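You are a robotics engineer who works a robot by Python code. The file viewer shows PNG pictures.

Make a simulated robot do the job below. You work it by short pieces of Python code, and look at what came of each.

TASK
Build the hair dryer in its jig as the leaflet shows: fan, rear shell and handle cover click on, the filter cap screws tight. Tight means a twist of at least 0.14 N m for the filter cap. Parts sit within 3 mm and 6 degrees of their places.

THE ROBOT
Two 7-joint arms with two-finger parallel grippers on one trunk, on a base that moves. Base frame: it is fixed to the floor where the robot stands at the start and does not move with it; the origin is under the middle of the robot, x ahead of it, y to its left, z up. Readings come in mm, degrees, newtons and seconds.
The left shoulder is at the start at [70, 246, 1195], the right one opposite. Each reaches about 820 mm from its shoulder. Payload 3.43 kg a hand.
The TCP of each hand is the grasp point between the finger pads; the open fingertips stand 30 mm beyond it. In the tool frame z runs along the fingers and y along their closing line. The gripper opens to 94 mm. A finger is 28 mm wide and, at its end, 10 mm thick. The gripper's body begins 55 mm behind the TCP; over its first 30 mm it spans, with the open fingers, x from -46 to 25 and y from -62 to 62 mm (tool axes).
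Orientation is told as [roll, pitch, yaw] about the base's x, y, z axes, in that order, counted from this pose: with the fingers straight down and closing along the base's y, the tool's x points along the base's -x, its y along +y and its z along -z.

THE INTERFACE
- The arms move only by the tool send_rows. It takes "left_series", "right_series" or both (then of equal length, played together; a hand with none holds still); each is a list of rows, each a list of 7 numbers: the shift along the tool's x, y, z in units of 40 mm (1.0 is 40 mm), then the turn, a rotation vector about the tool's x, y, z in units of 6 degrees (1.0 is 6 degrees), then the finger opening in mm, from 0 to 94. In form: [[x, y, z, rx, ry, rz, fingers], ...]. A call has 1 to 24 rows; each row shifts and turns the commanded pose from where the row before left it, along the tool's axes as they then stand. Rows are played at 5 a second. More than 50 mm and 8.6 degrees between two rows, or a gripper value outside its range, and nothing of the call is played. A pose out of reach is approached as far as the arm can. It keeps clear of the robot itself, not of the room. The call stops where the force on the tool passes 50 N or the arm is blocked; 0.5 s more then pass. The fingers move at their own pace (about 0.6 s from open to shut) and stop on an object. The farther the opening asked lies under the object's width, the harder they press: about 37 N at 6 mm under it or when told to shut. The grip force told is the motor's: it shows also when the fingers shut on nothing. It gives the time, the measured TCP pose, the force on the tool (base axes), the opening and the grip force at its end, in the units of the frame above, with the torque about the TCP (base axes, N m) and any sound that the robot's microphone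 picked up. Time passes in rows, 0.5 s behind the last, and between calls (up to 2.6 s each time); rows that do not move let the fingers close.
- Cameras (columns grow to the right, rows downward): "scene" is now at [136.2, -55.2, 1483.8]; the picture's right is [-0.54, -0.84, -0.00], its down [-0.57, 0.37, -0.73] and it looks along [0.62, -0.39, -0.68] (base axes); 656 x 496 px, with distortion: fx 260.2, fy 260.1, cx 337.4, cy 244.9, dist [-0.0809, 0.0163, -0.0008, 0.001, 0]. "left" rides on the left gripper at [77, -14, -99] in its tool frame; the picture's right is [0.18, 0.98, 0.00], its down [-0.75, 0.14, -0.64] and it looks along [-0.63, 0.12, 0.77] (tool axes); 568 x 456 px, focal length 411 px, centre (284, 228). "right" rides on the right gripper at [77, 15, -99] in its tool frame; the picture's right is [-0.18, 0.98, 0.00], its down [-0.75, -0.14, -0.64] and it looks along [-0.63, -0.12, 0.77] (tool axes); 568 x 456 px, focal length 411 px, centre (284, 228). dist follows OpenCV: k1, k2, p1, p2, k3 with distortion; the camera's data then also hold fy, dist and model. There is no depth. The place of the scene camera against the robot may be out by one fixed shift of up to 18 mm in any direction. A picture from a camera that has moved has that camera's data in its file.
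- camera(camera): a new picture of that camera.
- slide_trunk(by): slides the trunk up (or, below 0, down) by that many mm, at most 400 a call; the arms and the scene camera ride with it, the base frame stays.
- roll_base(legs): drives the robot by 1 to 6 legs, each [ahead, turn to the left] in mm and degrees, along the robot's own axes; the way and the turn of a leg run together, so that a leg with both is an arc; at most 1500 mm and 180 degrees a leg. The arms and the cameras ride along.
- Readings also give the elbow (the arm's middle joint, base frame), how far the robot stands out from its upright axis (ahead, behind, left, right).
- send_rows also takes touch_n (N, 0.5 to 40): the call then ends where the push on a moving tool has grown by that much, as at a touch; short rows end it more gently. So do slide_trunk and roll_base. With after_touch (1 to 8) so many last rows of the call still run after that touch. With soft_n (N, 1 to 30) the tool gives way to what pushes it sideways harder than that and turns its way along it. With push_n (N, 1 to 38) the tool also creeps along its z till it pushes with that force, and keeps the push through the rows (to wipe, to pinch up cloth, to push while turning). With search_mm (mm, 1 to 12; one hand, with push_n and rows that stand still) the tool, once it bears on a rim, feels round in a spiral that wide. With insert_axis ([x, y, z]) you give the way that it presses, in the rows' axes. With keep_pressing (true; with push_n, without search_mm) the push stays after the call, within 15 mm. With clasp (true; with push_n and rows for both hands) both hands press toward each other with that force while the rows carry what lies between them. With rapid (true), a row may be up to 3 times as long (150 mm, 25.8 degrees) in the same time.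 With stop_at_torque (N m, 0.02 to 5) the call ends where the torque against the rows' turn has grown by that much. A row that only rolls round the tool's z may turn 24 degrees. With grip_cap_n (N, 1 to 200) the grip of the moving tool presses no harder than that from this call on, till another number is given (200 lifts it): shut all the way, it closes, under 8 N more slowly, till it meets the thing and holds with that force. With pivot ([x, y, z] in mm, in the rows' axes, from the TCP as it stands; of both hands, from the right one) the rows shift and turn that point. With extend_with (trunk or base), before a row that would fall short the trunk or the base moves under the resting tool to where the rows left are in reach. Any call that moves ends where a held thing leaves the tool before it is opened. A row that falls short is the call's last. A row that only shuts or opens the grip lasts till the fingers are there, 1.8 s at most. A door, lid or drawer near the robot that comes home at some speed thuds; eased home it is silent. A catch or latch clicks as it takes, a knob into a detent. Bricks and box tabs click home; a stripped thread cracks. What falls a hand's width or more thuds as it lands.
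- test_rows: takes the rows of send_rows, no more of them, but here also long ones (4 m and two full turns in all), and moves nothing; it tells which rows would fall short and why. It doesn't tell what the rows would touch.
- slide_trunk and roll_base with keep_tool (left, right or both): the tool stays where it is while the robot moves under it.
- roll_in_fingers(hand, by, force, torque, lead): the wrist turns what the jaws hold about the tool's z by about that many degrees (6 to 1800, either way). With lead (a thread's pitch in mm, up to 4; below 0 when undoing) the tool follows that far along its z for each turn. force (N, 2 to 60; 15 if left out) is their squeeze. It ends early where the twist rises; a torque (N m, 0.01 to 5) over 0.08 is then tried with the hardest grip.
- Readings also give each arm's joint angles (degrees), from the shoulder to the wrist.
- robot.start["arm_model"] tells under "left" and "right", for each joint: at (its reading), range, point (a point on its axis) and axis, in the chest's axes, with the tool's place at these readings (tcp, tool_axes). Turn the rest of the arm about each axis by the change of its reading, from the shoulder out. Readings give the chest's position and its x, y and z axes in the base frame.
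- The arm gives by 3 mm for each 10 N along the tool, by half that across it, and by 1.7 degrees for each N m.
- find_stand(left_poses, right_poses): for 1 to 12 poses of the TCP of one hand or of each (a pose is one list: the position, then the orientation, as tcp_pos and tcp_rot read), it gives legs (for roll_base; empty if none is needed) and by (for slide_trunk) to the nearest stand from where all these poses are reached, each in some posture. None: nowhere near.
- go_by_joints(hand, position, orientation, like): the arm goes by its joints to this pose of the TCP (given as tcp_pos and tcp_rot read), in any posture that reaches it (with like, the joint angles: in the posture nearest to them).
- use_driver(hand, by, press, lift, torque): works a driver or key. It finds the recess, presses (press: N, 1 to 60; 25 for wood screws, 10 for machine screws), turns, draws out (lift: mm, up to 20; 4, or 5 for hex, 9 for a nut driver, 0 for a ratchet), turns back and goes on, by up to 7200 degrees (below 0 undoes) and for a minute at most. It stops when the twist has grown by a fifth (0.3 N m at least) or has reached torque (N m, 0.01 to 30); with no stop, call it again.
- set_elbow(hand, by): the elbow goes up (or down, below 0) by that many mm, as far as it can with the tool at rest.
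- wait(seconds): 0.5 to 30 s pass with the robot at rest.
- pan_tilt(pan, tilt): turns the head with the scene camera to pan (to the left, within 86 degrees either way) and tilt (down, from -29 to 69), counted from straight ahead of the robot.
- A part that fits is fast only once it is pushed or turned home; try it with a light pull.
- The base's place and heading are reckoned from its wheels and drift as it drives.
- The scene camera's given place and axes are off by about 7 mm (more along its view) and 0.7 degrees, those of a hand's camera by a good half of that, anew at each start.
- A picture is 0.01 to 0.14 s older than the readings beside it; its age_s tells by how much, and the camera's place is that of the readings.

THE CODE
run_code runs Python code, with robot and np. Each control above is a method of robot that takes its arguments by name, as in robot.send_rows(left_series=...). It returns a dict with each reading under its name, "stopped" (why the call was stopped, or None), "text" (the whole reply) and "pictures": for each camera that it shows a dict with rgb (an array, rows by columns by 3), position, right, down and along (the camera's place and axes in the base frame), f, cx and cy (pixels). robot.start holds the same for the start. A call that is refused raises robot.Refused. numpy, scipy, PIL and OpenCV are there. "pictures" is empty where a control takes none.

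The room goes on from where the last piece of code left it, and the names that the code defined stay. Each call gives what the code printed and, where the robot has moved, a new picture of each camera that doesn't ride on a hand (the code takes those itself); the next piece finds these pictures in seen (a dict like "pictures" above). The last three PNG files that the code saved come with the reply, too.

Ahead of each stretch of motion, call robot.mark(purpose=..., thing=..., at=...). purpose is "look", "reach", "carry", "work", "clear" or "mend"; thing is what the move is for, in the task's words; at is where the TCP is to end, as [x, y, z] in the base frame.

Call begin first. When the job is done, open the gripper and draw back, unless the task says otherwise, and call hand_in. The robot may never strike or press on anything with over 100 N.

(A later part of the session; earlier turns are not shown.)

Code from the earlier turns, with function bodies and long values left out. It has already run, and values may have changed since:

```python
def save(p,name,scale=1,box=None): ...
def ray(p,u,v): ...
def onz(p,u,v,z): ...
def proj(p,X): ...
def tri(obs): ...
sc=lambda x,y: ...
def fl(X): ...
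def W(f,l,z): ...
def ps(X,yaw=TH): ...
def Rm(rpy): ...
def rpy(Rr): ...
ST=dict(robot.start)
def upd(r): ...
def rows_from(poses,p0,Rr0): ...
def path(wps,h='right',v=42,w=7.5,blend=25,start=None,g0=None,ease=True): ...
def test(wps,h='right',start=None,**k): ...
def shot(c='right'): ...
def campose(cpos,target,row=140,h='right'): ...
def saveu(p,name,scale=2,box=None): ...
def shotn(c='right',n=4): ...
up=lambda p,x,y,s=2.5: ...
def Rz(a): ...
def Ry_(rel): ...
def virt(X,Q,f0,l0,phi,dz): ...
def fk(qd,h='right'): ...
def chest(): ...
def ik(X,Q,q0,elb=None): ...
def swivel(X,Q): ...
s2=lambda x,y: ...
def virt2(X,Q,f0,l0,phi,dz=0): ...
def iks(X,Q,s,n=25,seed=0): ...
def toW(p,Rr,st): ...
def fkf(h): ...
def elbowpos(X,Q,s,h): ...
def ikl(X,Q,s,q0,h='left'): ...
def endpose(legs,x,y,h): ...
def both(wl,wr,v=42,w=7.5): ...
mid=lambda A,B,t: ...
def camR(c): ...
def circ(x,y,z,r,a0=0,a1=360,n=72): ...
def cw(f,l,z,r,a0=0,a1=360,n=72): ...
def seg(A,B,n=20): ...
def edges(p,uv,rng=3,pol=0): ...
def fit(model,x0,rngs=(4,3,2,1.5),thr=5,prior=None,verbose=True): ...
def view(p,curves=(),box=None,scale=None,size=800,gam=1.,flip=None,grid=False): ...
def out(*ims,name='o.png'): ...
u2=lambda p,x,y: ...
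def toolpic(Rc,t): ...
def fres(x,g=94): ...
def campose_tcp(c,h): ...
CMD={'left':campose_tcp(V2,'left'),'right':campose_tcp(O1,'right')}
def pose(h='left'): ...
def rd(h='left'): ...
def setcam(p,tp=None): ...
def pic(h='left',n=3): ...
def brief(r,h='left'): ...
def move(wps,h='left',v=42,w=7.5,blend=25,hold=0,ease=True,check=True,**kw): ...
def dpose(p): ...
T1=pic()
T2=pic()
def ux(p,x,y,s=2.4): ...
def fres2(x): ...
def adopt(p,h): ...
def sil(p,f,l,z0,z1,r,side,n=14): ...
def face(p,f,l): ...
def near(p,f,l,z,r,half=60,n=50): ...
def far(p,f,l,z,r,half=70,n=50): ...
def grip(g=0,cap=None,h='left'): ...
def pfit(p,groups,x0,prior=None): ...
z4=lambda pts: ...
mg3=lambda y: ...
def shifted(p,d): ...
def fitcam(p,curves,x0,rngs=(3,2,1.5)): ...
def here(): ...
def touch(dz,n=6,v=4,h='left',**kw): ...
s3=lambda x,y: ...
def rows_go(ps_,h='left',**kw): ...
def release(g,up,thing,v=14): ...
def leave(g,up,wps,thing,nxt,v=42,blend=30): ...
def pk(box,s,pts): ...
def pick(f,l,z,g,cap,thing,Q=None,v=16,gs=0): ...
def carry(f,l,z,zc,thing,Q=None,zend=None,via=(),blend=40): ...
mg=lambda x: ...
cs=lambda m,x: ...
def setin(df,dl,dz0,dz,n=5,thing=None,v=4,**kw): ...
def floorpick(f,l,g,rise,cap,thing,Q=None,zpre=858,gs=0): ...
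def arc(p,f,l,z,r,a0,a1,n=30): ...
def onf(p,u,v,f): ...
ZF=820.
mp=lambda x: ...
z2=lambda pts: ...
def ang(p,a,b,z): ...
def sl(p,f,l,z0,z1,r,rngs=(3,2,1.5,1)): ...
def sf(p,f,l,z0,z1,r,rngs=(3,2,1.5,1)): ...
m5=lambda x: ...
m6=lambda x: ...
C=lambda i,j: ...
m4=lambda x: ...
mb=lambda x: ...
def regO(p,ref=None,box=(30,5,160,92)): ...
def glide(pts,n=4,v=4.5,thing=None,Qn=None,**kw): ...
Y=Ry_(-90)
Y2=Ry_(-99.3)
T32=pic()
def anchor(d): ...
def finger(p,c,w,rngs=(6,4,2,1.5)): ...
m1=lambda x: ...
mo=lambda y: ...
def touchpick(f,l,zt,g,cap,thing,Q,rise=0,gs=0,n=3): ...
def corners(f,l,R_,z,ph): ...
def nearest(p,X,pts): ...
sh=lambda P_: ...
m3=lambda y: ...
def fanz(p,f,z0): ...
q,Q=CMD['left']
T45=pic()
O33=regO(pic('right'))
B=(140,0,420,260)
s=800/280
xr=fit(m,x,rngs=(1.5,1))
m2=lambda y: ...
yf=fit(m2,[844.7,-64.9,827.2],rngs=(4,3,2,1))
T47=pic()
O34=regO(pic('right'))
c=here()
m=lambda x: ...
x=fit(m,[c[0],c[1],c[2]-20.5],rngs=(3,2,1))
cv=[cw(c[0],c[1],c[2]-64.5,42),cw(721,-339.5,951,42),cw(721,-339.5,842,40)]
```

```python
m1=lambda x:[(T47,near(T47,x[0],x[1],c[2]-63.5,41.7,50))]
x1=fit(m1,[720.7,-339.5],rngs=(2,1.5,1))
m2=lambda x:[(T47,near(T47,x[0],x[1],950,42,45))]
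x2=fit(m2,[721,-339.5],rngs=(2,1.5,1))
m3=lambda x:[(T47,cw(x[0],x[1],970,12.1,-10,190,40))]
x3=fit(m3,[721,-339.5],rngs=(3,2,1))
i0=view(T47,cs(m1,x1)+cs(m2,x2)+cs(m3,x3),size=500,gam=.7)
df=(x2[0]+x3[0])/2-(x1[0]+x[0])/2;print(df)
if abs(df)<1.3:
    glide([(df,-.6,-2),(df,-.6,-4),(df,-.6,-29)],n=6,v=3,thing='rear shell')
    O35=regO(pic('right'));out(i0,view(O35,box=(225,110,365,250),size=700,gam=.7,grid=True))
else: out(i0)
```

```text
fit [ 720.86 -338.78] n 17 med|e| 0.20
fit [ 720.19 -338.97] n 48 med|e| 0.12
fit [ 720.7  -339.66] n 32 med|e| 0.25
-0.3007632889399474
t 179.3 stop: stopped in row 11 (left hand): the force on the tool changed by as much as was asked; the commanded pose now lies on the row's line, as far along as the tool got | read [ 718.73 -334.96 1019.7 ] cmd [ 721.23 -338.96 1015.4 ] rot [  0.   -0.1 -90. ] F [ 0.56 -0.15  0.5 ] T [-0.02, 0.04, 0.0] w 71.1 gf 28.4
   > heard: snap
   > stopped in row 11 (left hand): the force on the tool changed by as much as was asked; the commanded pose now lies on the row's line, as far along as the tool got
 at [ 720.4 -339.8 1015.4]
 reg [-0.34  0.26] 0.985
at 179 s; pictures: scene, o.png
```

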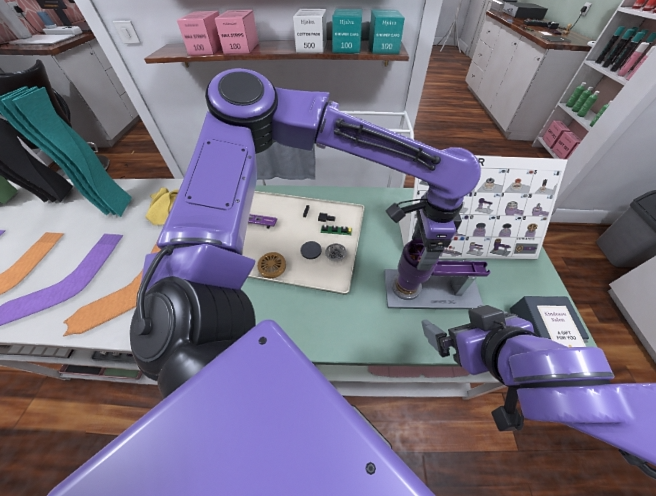

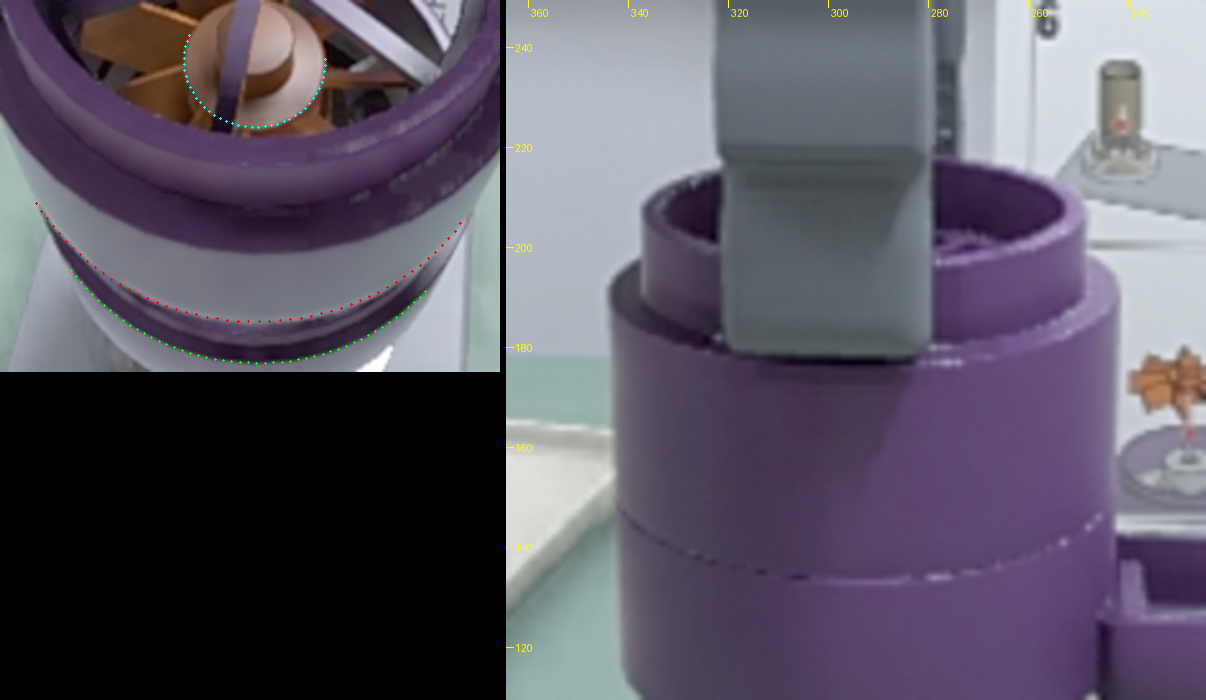

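```python
q,Q=CMD['left']
robot.mark(purpose='work',thing='rear shell',at=q.tolist())
rows_go([(q+[0,0,z],Q,0) for z in(-2.5,-5,-5,-5,-1,2.5,2.5,2.5)])
O36=regO(pic('right'))
out(view(O35,box=(150,75,350,215),scale=3.8,gam=.7),view(O36,box=(150,75,350,215),scale=3.8,gam=.7))
```

```text
t 181.4 stop: None | read [ 719.42 -336.95 1020.1 ] cmd [ 720.4 -339.8 1017.9] rot [  0.1   0.1 -90. ] F [ 0.1   1.07 -1.2 ] T [0.1, 0.01, 0.02] w 71.1 gf 29.0
 reg [ 0.16 -0.1 ] 0.994
at 181 s; pictures: scene, o.png
```

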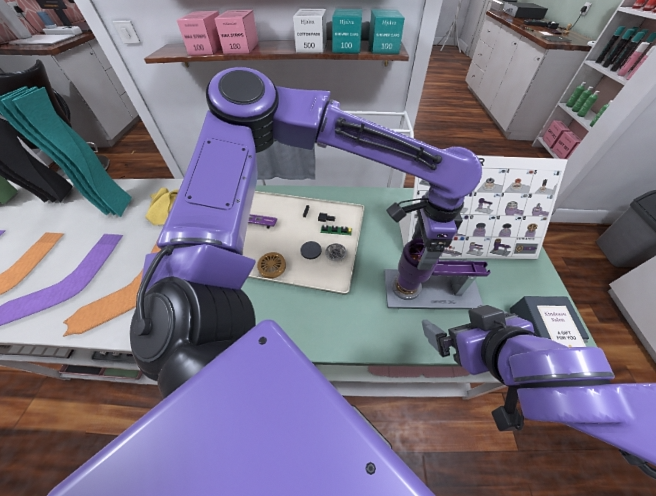

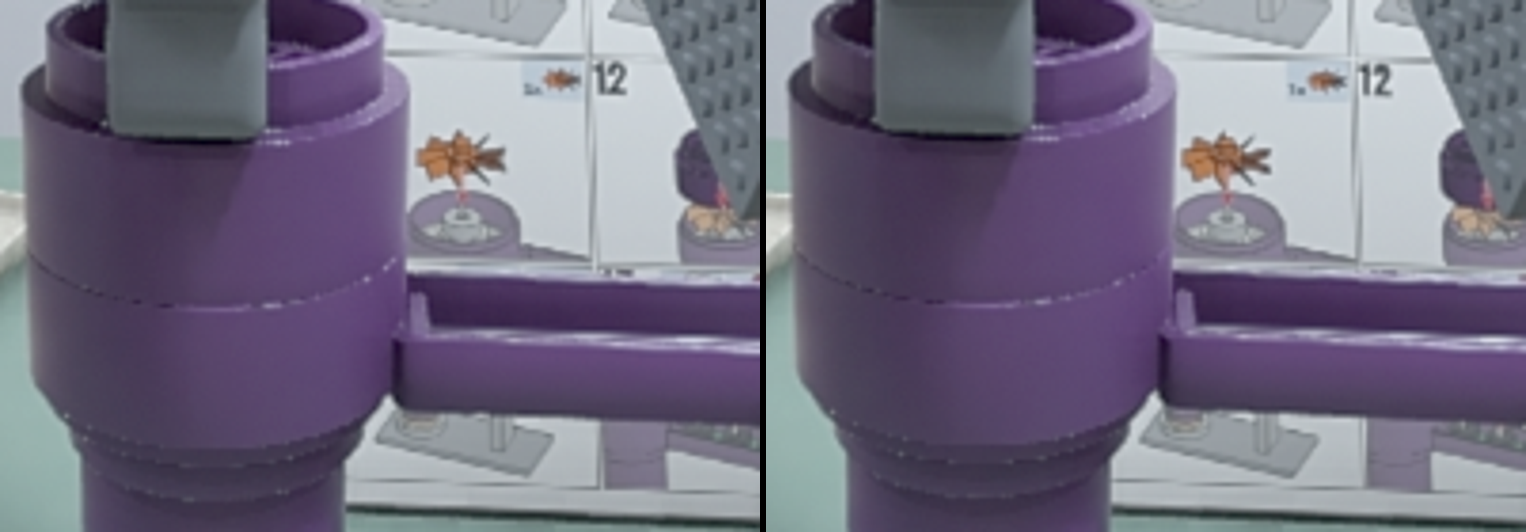

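```python
rows_go([(q+[0,0,z],Q,0) for z in(.5,-1.2)])
leave(82,30,[(W(790,-180,1030),Y2,76),(W(845,-66,960),Y2,76),(W(845,-66,895),Y2,76)],'rear shell','foam filter')
T48=pic();O37=regO(pic('right'))
m=lambda y:[(T48,far(T48,y[0],y[1],y[2],32.1,100)),(T48,near(T48,y[0],y[1],y[2],32.1,60)),(T48,near(T48,y[0],y[1],y[3],32.1,55))]
yf=fit(lambda y:m([*y,y[2]-7])[:1],[845,-66,827.2],rngs=(5,3,2,1))
yf=fit(m,[*yf,yf[2]-7],rngs=(2,1.5,1))
mo=lambda x:[(O37,far(O37,720.7,x[0],x[1],36.5,100))]
xo=fit(mo,[-341,995],rngs=(3,2,1))
out(view(T48,cs(m,yf),box=(150,20,400,300),size=800,gam=.8,grid=True),view(O37,cs(mo,xo),box=(200,60,380,240),size=600,gam=.8))
```

```text
t 182.1 stop: None | read [ 719.27 -333.97 1019.5 ] cmd [ 720.4 -339.8 1014.2] rot [  0.1  -0.2 -90. ] F [-0.39 -0.43  0.6 ] T [-0.05, 0.09, 0.0] w 71.1 gf 29.0
t 182.8 stop: None | read [ 719.59 -336.8  1017.7 ] cmd [ 720.4 -339.8 1014.2] rot [  0.    0.3 -89.7] F [ 0.27  0.5  -0.7 ] T [0.01, -0.02, -0.04] w 82.1 gf 0.1
t 185.5 stop: None | read [842.56 -60.07 900.6 ] cmd [845. -66. 895.] rot [ -0.1   0.2 -98.8] F [ 0.07  0.12 -0.5 ] T [0.03, -0.02, -0.02] w 76.5 gf 0.1
 reg [-0.22 -0.  ] 0.993
fit [844.49 -66.71 827.49] n 50 med|e| 0.08
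fit [844.47 -66.6  827.62 820.54] n 142 med|e| 0.10
fit [-341.    996.66] n 39 med|e| 0.20
at 185 s; pictures: scene, o.png
```

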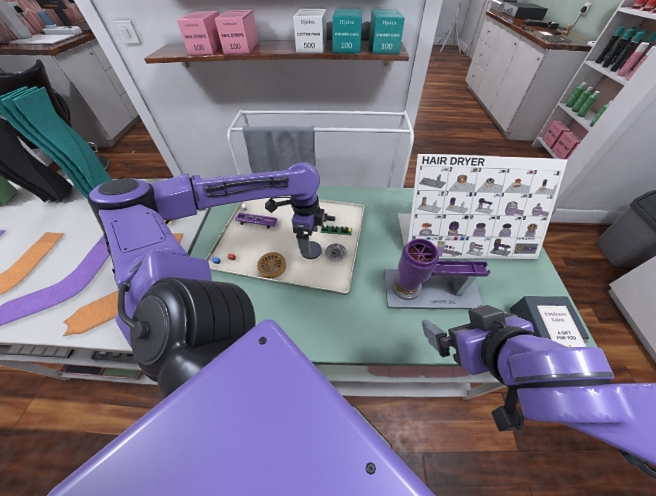

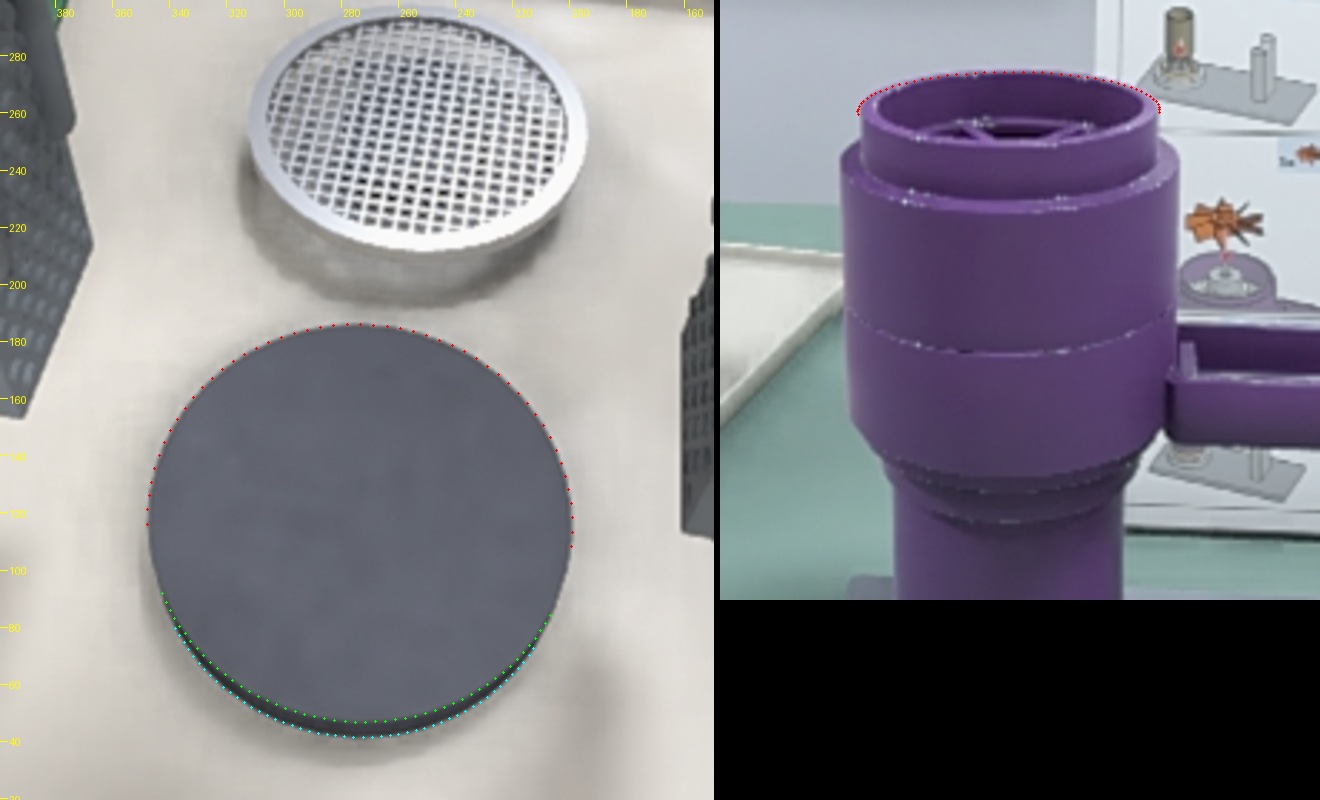

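```python
pick(844.5,-66.6,853.7,73,10,'foam filter',Q=Y2)
T49=pic()
carry(720.6,-339.8,1038,930,'foam filter',via=[(W(775,-220,1050),Y,0)],zend=1055,blend=30)
T50=pic();O38=regO(pic('right'));c=here()
m=lambda y:[(T50,far(T50,y[0],y[1],y[2],32.1,55)),(T50,near(T50,y[0],y[1],y[2],32.1,55)),(T50,near(T50,y[0],y[1],y[2]-7,32.1,50))]
y=fit(m,[c[0],c[1],c[2]-26.1],rngs=(3,2,1))
m2=lambda x:[(T50,near(T50,x[0],x[1],x[2],36.5,70)),(T50,near(T50,x[0],x[1],x[2]-13,42,75))]
x2=fit(m2,[720.6,-339.8,995.5],rngs=(3,2,1))
mo=lambda x:[(O38,sil(O38,c[0],x[0],x[1]-6,x[1]-1,32.1,1,8)),(O38,sil(O38,c[0],x[0],x[1]-6,x[1]-1,32.1,-1,8)),(O38,arc(O38,c[0],x[0],x[1],32.1,105,140,12)),(O38,arc(O38,c[0],x[0],x[1],32.1,-140,-105,12))]
xo=fit(mo,[-341,c[2]-25],rngs=(3,2,1))
a0=sl(O38,720.7,-341,986,995,36.3)
out(view(T50,cs(m,y)+cs(m2,x2),size=650,gam=.7),view(O38,cs(mo,xo),box=(235,170,355,260),size=800,gam=.8))
```

```text
t 186.7 stop: None | read [843.1 -61.9 858.6] cmd [844.5 -66.6 853.7] rot [ -0.1   0.2 -98.8] F [-0.83 -1.08 -0.2 ] T [0.0, -0.01, 0.0] w 72.5 gf 0.1
t 188.2 stop: None | read [843.61 -60.81 856.9 ] cmd [844.5 -66.6 853.7] rot [ -0.1   0.2 -98.8] F [0.11 0.34 0.5 ] T [-0.01, -0.02, -0.01] w 61.8 gf 10.4
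t 191.2 stop: None | read [ 721.36 -335.02 1040.7 ] cmd [ 720.6 -339.8 1038. ] rot [  0.1   0.1 -89.8] F [0.45 0.24 0.2 ] T [0.0, -0.03, 0.01] w 61.7 gf 10.5
 reg [-0.75 -0.26] 0.986
fit [ 720.38 -339.09 1014.52] n 95 med|e| 0.17
fit [ 720.14 -340.75  997.21] n 75 med|e| 0.15
fit [-340.58 1014.53] n 38 med|e| 0.12
sil z 986 995 l,r [-341.15   35.88]
at 191 s; pictures: scene, o.png
```

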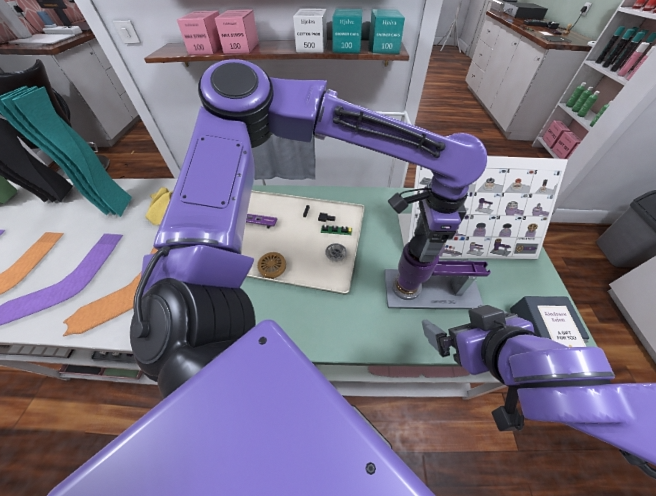

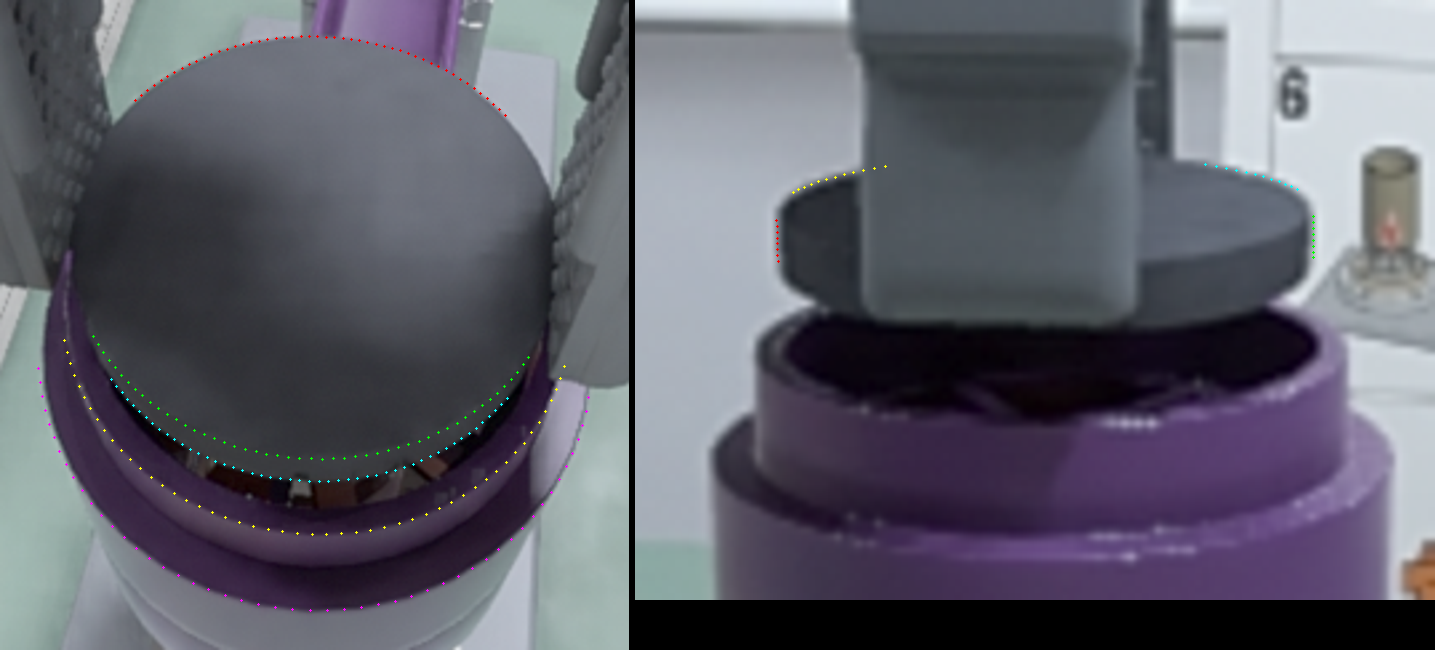

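```python
glide([(-.25,-.8,-2),(-.25,-.8,-4),(-.25,-.8,-17)],n=3,v=2.2,thing='foam filter')
T51=pic();O39=regO(pic('right'))
out(view(T51,box=(140,50,410,290),size=650,gam=.7),view(O39,box=(235,170,355,260),size=800,gam=.8))
```

```text
t 193.3 stop: stopped in row 8 (left hand): the force on the tool changed by as much as was asked; the commanded pose now lies on the row's line, as far along as the tool got | read [ 721.58 -336.83 1030.9 ] cmd [ 724.08 -340.83 1026.6 ] rot [  0.1   0.  -89.8] F [-0.58 -0.17  0.8 ] T [0.01, 0.01, 0.01] w 61.7 gf 10.4
   > stopped in row 8 (left hand): the force on the tool changed by as much as was asked; the commanded pose now lies on the row's line, as far along as the tool got
 at [ 720.35 -340.6  1026.6 ]
 reg [-0.15  0.16] 0.991
at 193 s; pictures: scene, o.png
```

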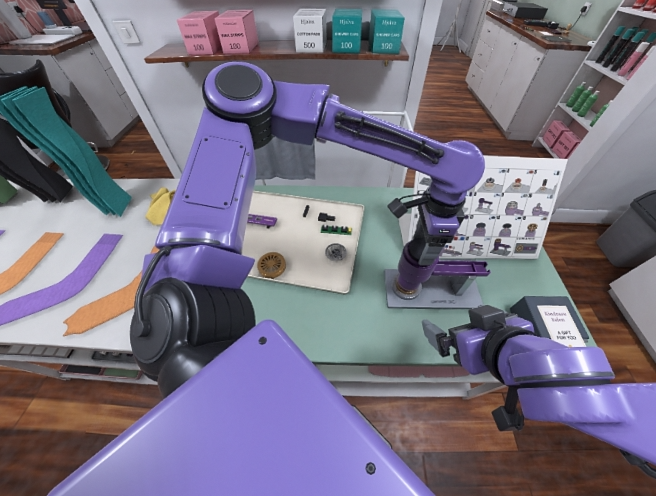

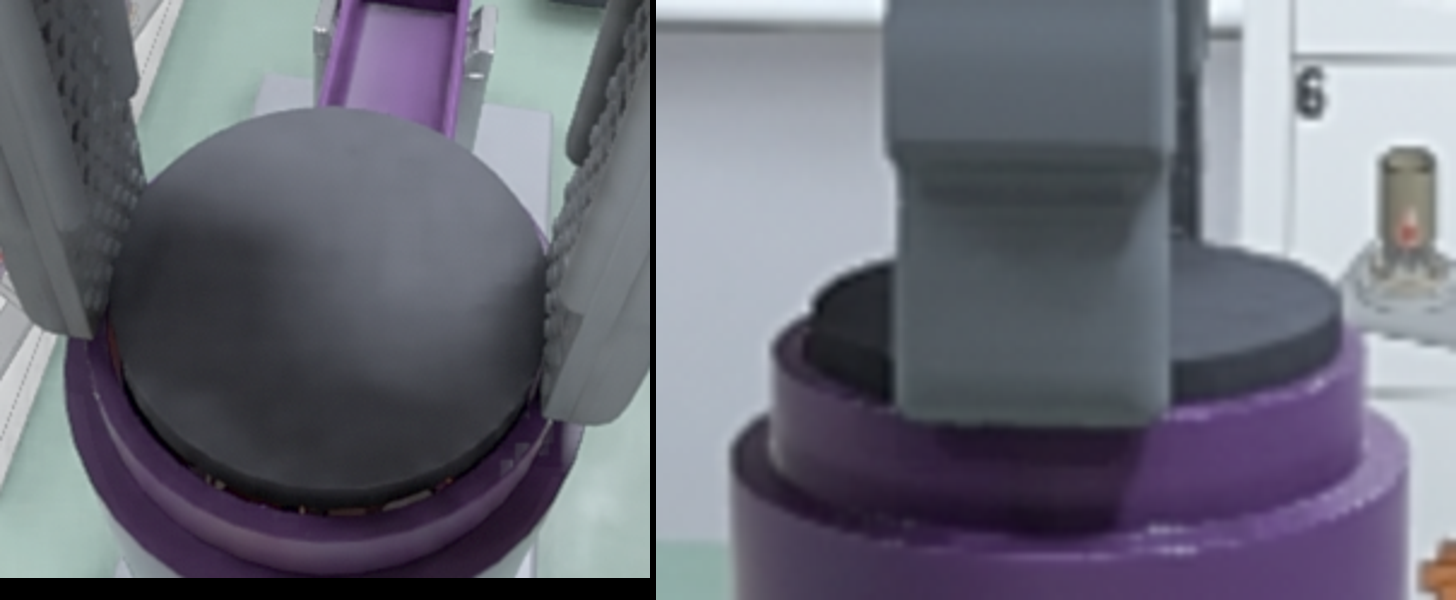

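```python
q,Q=CMD['left'];q=q+W(0,.7,0)
robot.mark(purpose='clear',thing='foam filter',at=q.tolist())
rows_go([(q,Q,0),(q,Q,0),(q,Q,0),(q,Q,72)])
T52=pic();O40=regO(pic('right'))
X=fl(onz(*ux(T1,646,818),838));print(X)
X,e=tri([ux(T1,646,818),(T48,*pk((150,20,400,300),800/280,[(417,128)])[0])]);print(fl(X),e)
m=lambda x:[(T1,cw(x[0],x[1],x[2],x[3])),(T48,cw(x[0]+x[4],x[1]+x[5],x[2],x[3],-20,200,50))]
xm=fit(m,[*fl(X),31.5,0,0],rngs=(3,2,1),prior=lambda x:[x[5]+1.5])
out(view(T52,box=(140,50,410,290),size=550,gam=.7),view(O40,box=(235,170,355,260),size=500,gam=.8),view(O40,[cw(*xm[:4])],size=450,gam=.8))
```

```text
t 194.3 stop: None | read [ 721.75 -336.36 1031.  ] cmd [ 720.35 -339.9  1026.6 ] rot [  0.    0.  -89.9] F [-0.38 -0.84 -0.1 ] T [-0.01, 0.03, 0.0] w 71.9 gf 0.0
 reg [0.05 0.07] 0.995
[ 833.5  -137.83  838.  ]
[ 834.3 -140.3  832.4] [0.1, 0.1]
fit [ 834.66 -141.74  832.32   32.23   -0.39   -1.63] n 123 med|e| 0.11
at 194 s; pictures: scene, o.png
```

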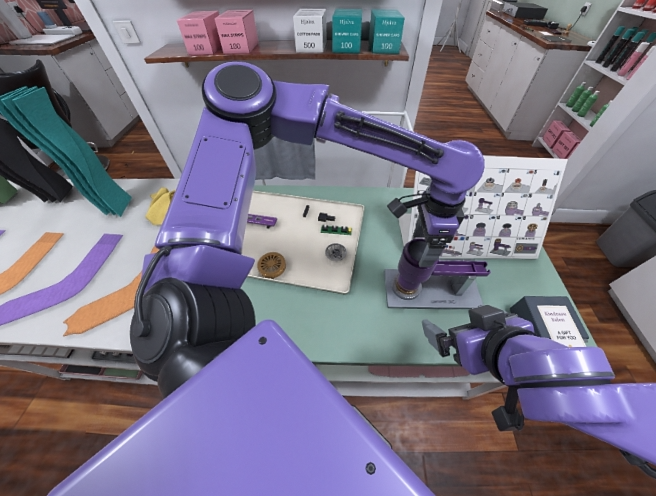

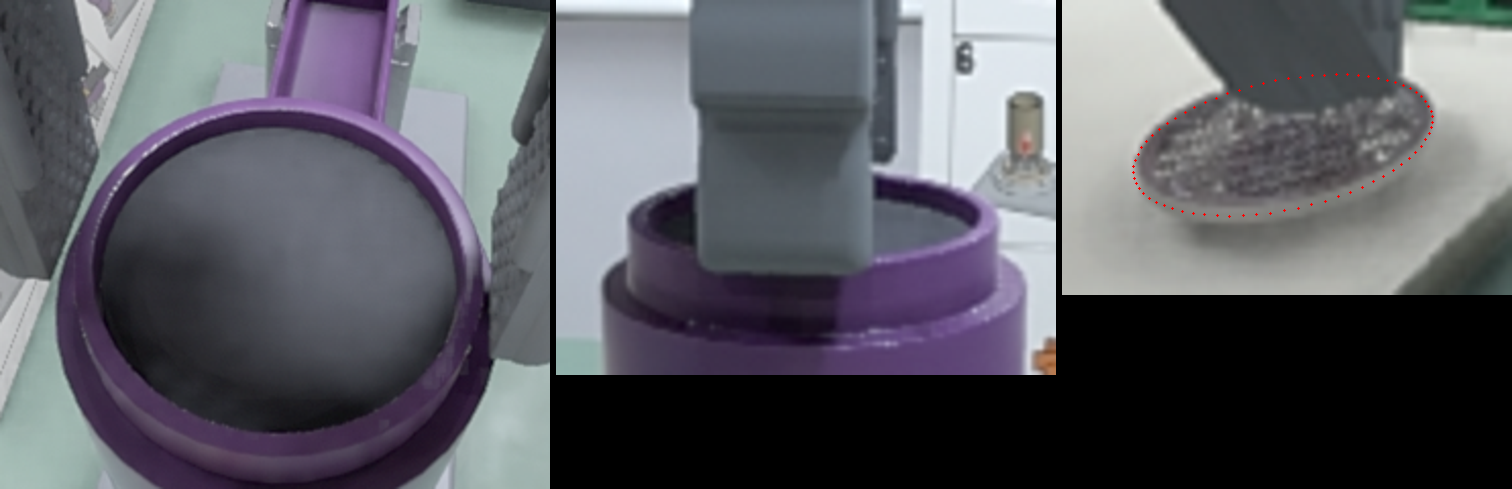

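```python
q=CMD['left'][0]
robot.mark(purpose='reach',thing='mesh filter',at=W(834.3,-142.5,895).tolist())
move([(q+[0,0,22],Y,72),(W(790,-235,1030),Y2,74),(W(834.3,-142.5,960),Y2,74),(W(834.3,-142.5,895),Y2,74)],blend=30)
T53=pic();O41=regO(pic('right'))
m=lambda x:[(T53,cw(x[0],x[1],x[2],x[3],190,350,50)),(T53,cw(x[0],x[1],x[2],x[4],0,180,50)),(T53,cw(x[0],x[1],x[2],x[3],20,160,50))]
x=fit(m,[834.3,-142.5,833,31.9,29],rngs=(4,3,2,1),prior=lambda x:[(x[3]-31.8)*30]);xm=x
out(view(T53,cs(m,x),box=(170,30,380,230),size=800,gam=1.3,grid=True),view(O41,box=(410,70,500,160),size=720,gam=.8,grid=True))
```

```text
t 197.6 stop: None | read [ 833.7  -138.62  900.3 ] cmd [ 834.3 -142.5  895. ] rot [  0.    0.3 -98.9] F [ 1.02  0.09 -0.3 ] T [-0.01, 0.01, -0.02] w 75.6 gf 0.1
 reg [-0.18  0.07] 0.994
fit [ 833.55 -141.05  834.8    31.8    28.03] n 118 med|e| 0.15
at 198 s; pictures: scene, o.png
```

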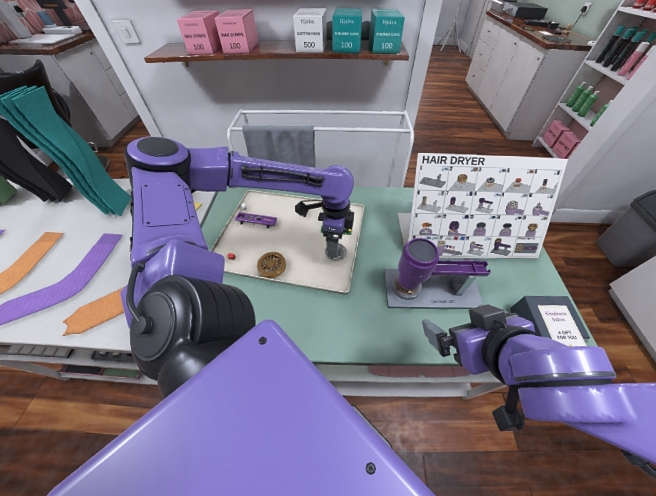

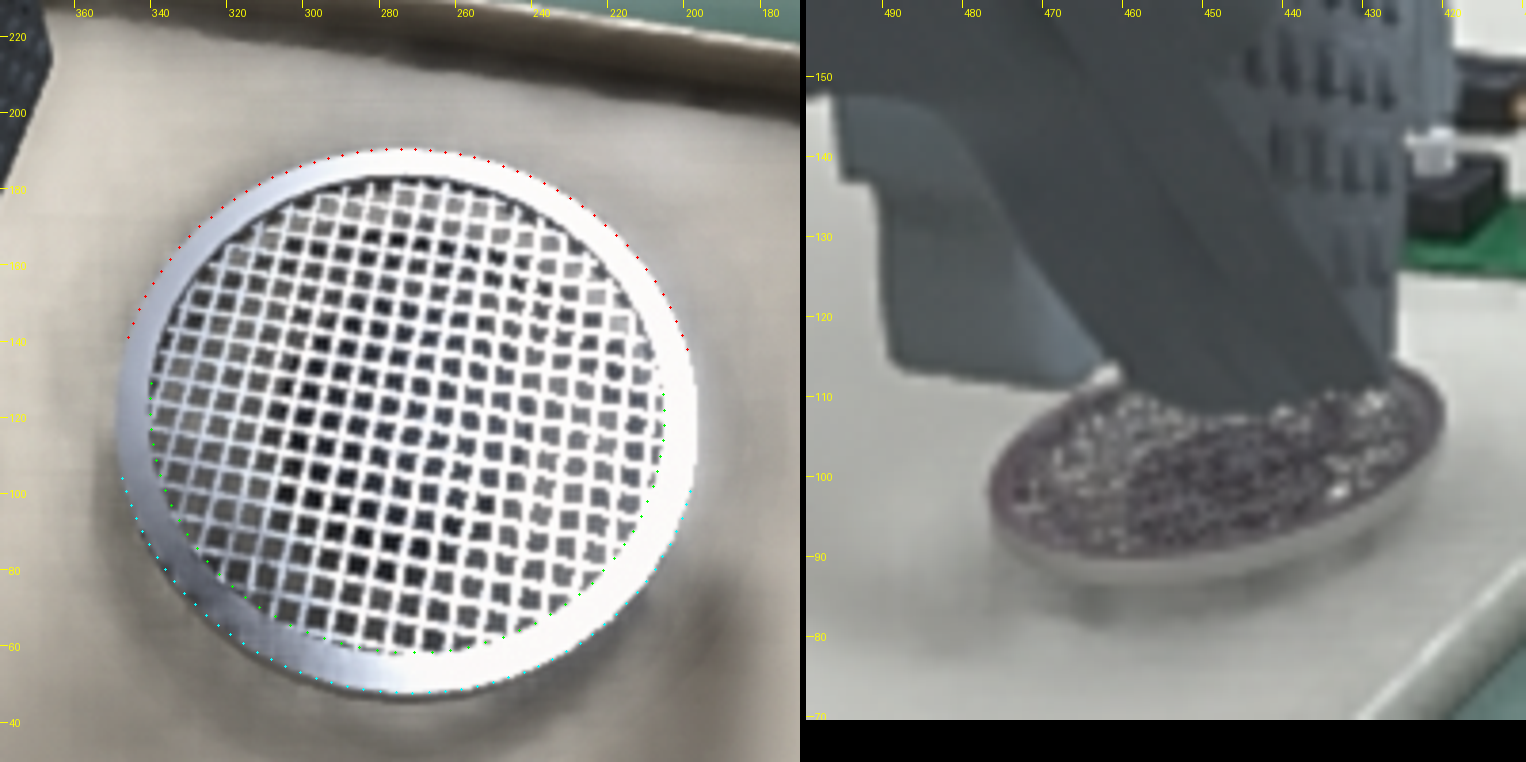

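```python
robot.mark(purpose='reach',thing='mesh filter',at=W(833.6,-141.3,861).tolist())
move([(W(833.6,-141.3,881),Y2,74),(W(833.6,-141.3,861),Y2,74)],v=16,blend=8)
T54=pic();O42=regO(pic('right'))
m=lambda x:[(T53,cw(x[0],x[1],x[2],x[3],190,350,50)),(T53,cw(x[0],x[1],x[2],x[3],20,160,50)),(T54,cw(x[0]+x[4],x[1]+x[5],x[2],x[3],200,340,50)),(T54,cw(x[0]+x[4],x[1]+x[5],x[2],x[3],30,150,50))]
x=fit(m,[*xm[:4],0,0],rngs=(4,3,2,1))
out(view(T54,cs(m,x)[2:],box=(140,60,410,260),size=750,gam=1.2),view(O42,box=(410,60,500,150),size=720,gam=.8,grid=True))
```

```text
t 199.3 stop: None | read [ 831.78 -136.69  865.5 ] cmd [ 833.6 -141.3  861. ] rot [  0.    0.4 -98.8] F [ 0.81 -0.28  0.2 ] T [-0.04, 0.0, -0.01] w 75.6 gf 0.1
 reg [-0.2   0.01] 0.994
fit [ 833.53 -141.17  834.56   31.85    0.41   -0.05] n 196 med|e| 0.15
at 199 s; pictures: scene, o.png
```

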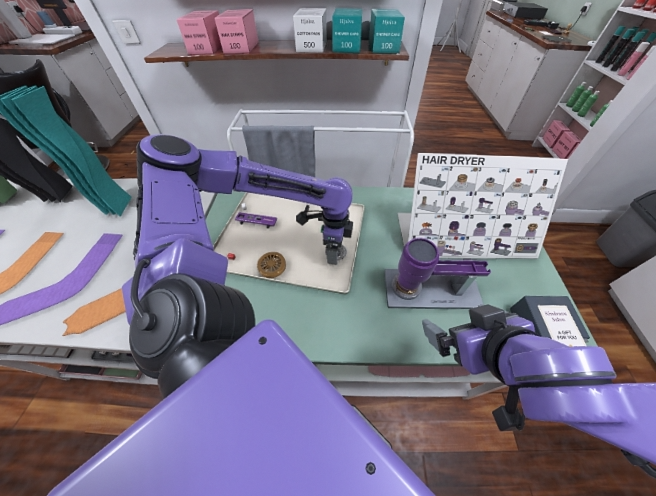

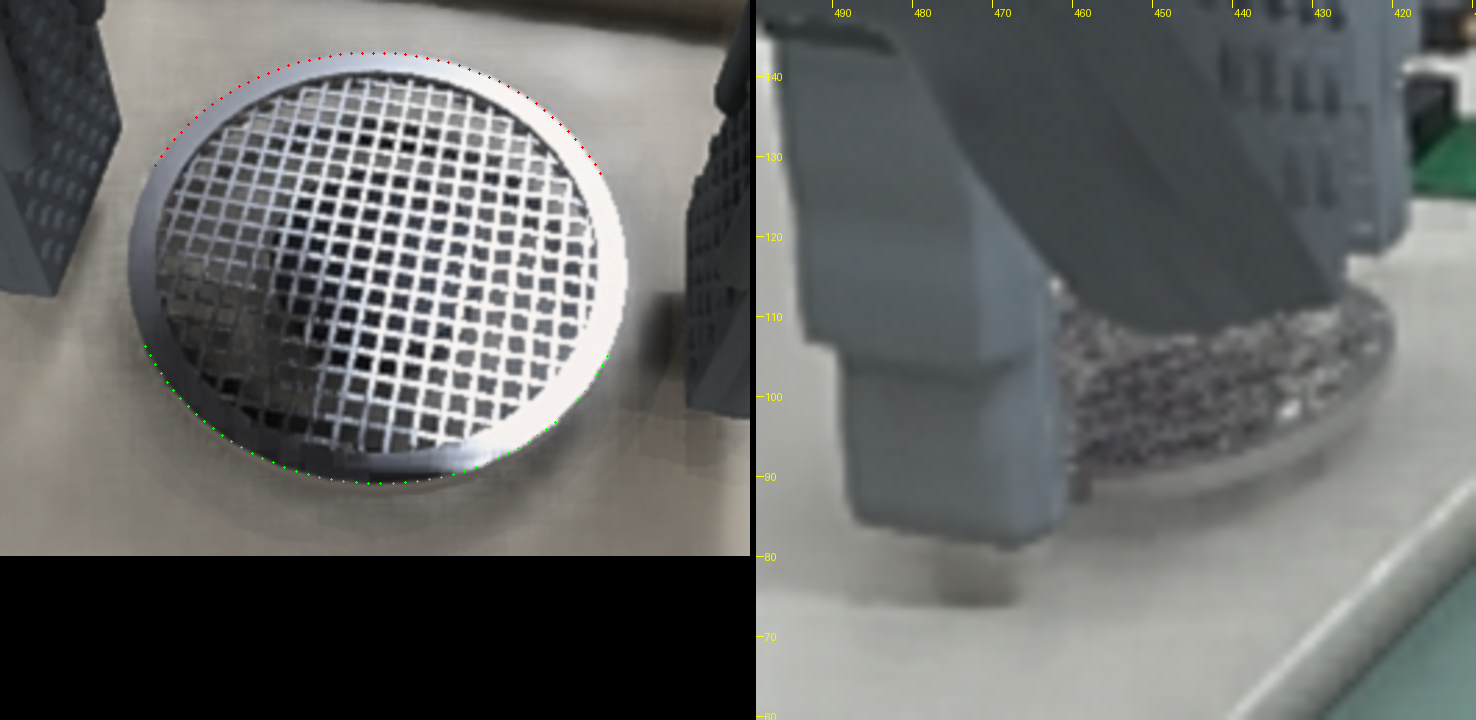

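```python
grip(0,10)
T55=pic()
carry(720.4,-339.8,1037,930,'mesh filter',via=[(W(775,-240,1050),Y,0)],zend=1055,blend=30)
T56=pic();O43=regO(pic('right'));c=here()
m=lambda y:[(T56,far(T56,y[0],y[1],y[2],31.85,55)),(T56,near(T56,y[0],y[1],y[2],28.1,100))]
y=fit(m,[c[0],c[1],c[2]-26.4],rngs=(3,2,1))
m2=lambda x:[(T56,near(T56,x[0],x[1],x[2],36.5,70)),(T56,near(T56,x[0],x[1],x[2]-13,42,75))]
x2=fit(m2,[720.6,-339.8,996.5],rngs=(3,2,1))
a0=sl(O43,720.7,-341,986,995,36.3)
out(view(T56,cs(m,y)+cs(m2,x2),size=650,gam=.8),view(O43,[cw(c[0],a0[0],c[2]-26,31.85)],box=(235,170,355,260),size=800,gam=.8,grid=True))
```

```text
t 204.2 stop: None | read [ 831.21 -136.55  866.  ] cmd [ 833.6 -141.3  861. ] rot [ -0.2   0.3 -98.7] F [0.11 0.34 0.5 ] T [0.0, 0.03, -0.01] w 0.2 gf 28.9
t 206.8 stop: None | read [ 719.3  -335.84 1041.3 ] cmd [ 720.4 -339.8 1037. ] rot [  0.1   0.4 -89.7] F [1.4  1.25 0.  ] T [0.02, 0.0, 0.02] w 0.2 gf 28.5
 reg [-0.58 -0.27] 0.986
fit [ 720.29 -337.23 1011.81] n 8 med|e| 0.07
fit [ 721.28 -341.04  992.65] n 82 med|e| 0.20
sil z 986 995 l,r [-341.3    35.88]
at 207 s; pictures: scene, o.png
```

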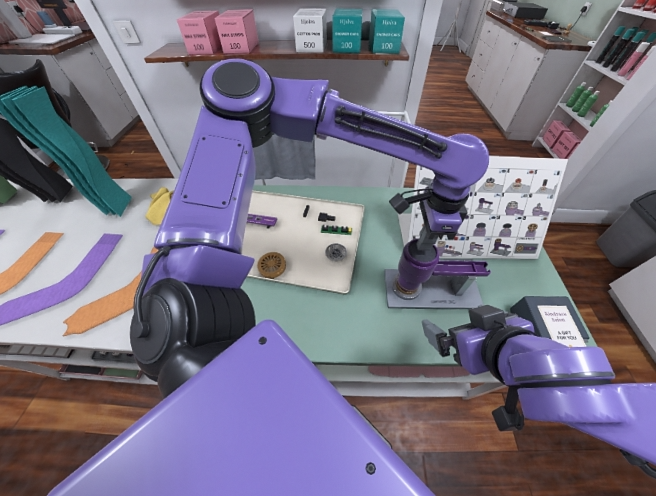

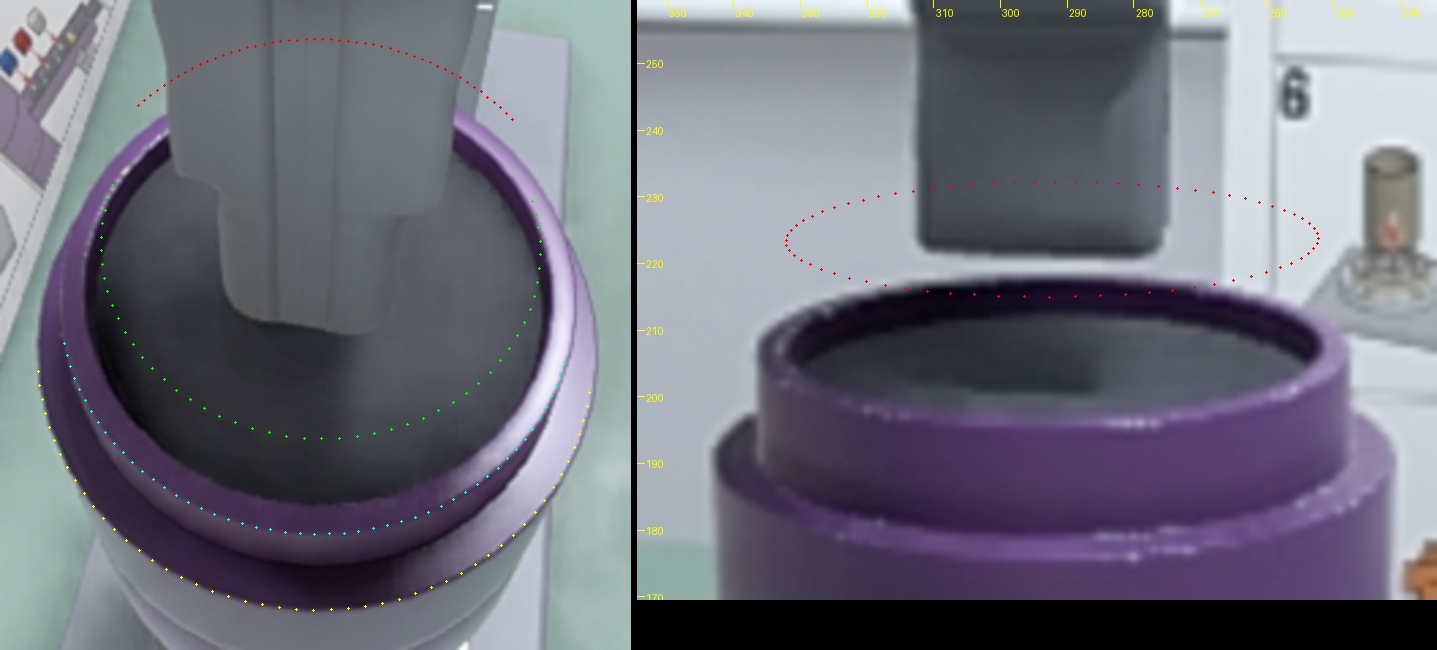

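```python
O44=regO(pic('right'))
for nm,p in(('T49',T49),('T48',T48)):
    cc=fl(p['cmd'][0]);y=fit(lambda y:[(p,far(p,y[0],y[1],y[2],32.1,55)),(p,near(p,y[0],y[1],y[2],32.1,55))],[844.5,-66.4,828.5],rngs=(4,3,2,1));print(nm,cc)
m=lambda x:[(T55,cw(x[0],x[1],x[2],31.85,190,225,15)),(T55,cw(x[0],x[1],x[2],31.85,305,350,15)),(T55,cw(x[0],x[1],x[2],31.85,20,160,50))]
x=fit(m,[834,-141.2,834.5],rngs=(4,3,2,1))
out(view(T55,cs(m,x),box=(140,60,410,260),size=750,gam=1.),view(O44,box=(410,60,500,150),size=500,gam=.8,grid=True),view(O40,box=(410,60,500,150),size=500,gam=.8,grid=True))
```

```text
reg [-0.61 -0.26] 0.986
fit [844.34 -66.05 829.88] n 93 med|e| 0.15
T49 [844.5 -66.6 853.7]
fit [844.48 -66.57 827.7 ] n 93 med|e| 0.09
T48 [845. -66. 895.]
fit [ 833.99 -141.3   833.74] n 73 med|e| 0.13
at 207 s; pictures: o.png
```

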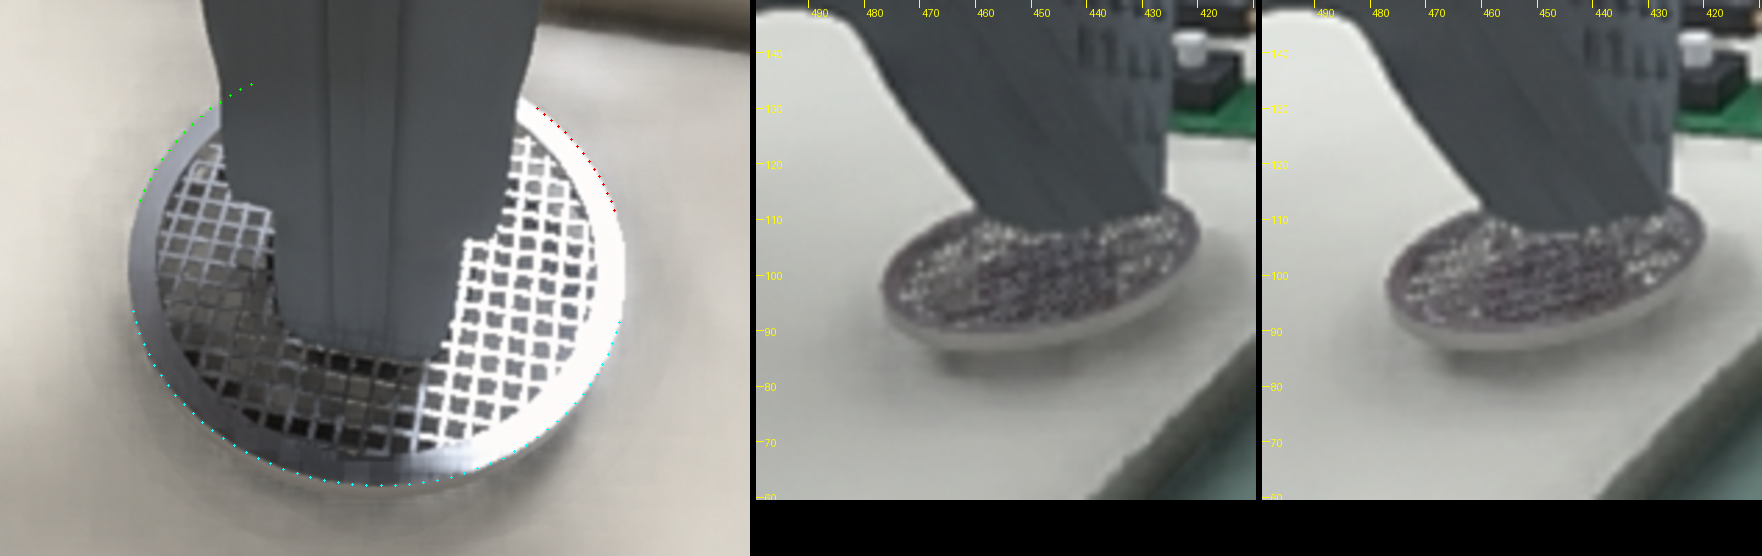

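```python
def held(lo,hi):
    w=ST['left_gripper_width']
    if not lo<w<hi: raise RuntimeError('grip width %.1f'%w)
robot.mark(purpose='mend',thing='mesh filter',at=W(833.9,-142.5,857.7).tolist())
q=CMD['left'][0]
move([(q+[0,0,12],Y,30),(W(785,-240,1035),Y2,74),(W(833.9,-142.5,950),Y2,74),(W(833.9,-142.5,885),Y2,74)],blend=30)
T57=pic()
m=lambda x:[(T57,cw(x[0],x[1],x[2],32.5,190,350,50)),(T57,cw(x[0],x[1],x[2],32.5,20,160,50))]
x=fit(m,[833.7,-142.7,831.3],rngs=(4,3,2,1))
zt=x[2]-3.6+30;print(zt)
assert abs(zt-857.7)<2
move([(W(x[0],x[1],zt+14),Y2,74),(W(x[0],x[1],zt),Y2,74)],v=14,blend=8)
grip(0,10);T58=pic();O45=regO(pic('right'))
out(view(T58,box=(140,60,410,260),size=750,gam=1.),view(O45,box=(410,60,500,150),size=600,gam=.8,grid=True))
```

```text
t 209.1 stop: None | read [ 833.34 -136.33  889.6 ] cmd [ 833.9 -142.5  885. ] rot [  0.    0.  -99.2] F [-0.48 -0.14 -0.5 ] T [0.04, 0.02, 0.0] w 73.9 gf 0.0
fit [ 833.49 -143.75  831.3 ] n 95 med|e| 0.14
857.704720537952
t 210.1 stop: None | read [ 831.62 -139.34  862.3 ] cmd [ 833.49 -143.75  857.7 ] rot [  0.    0.  -99.1] F [ 0.08  0.44 -1.5 ] T [0.05, 0.03, 0.01] w 73.9 gf 0.1
t 211.4 stop: None | read [ 832.01 -139.23  862.4 ] cmd [ 833.49 -143.75  857.7 ] rot [  0.    0.  -99.1] F [-0.04 -0.22  0.2 ] T [-0.01, 0.01, 0.0] w 61.9 gf 9.7
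 reg [-0.13  0.03] 0.994
at 211 s; pictures: scene, o.png
```

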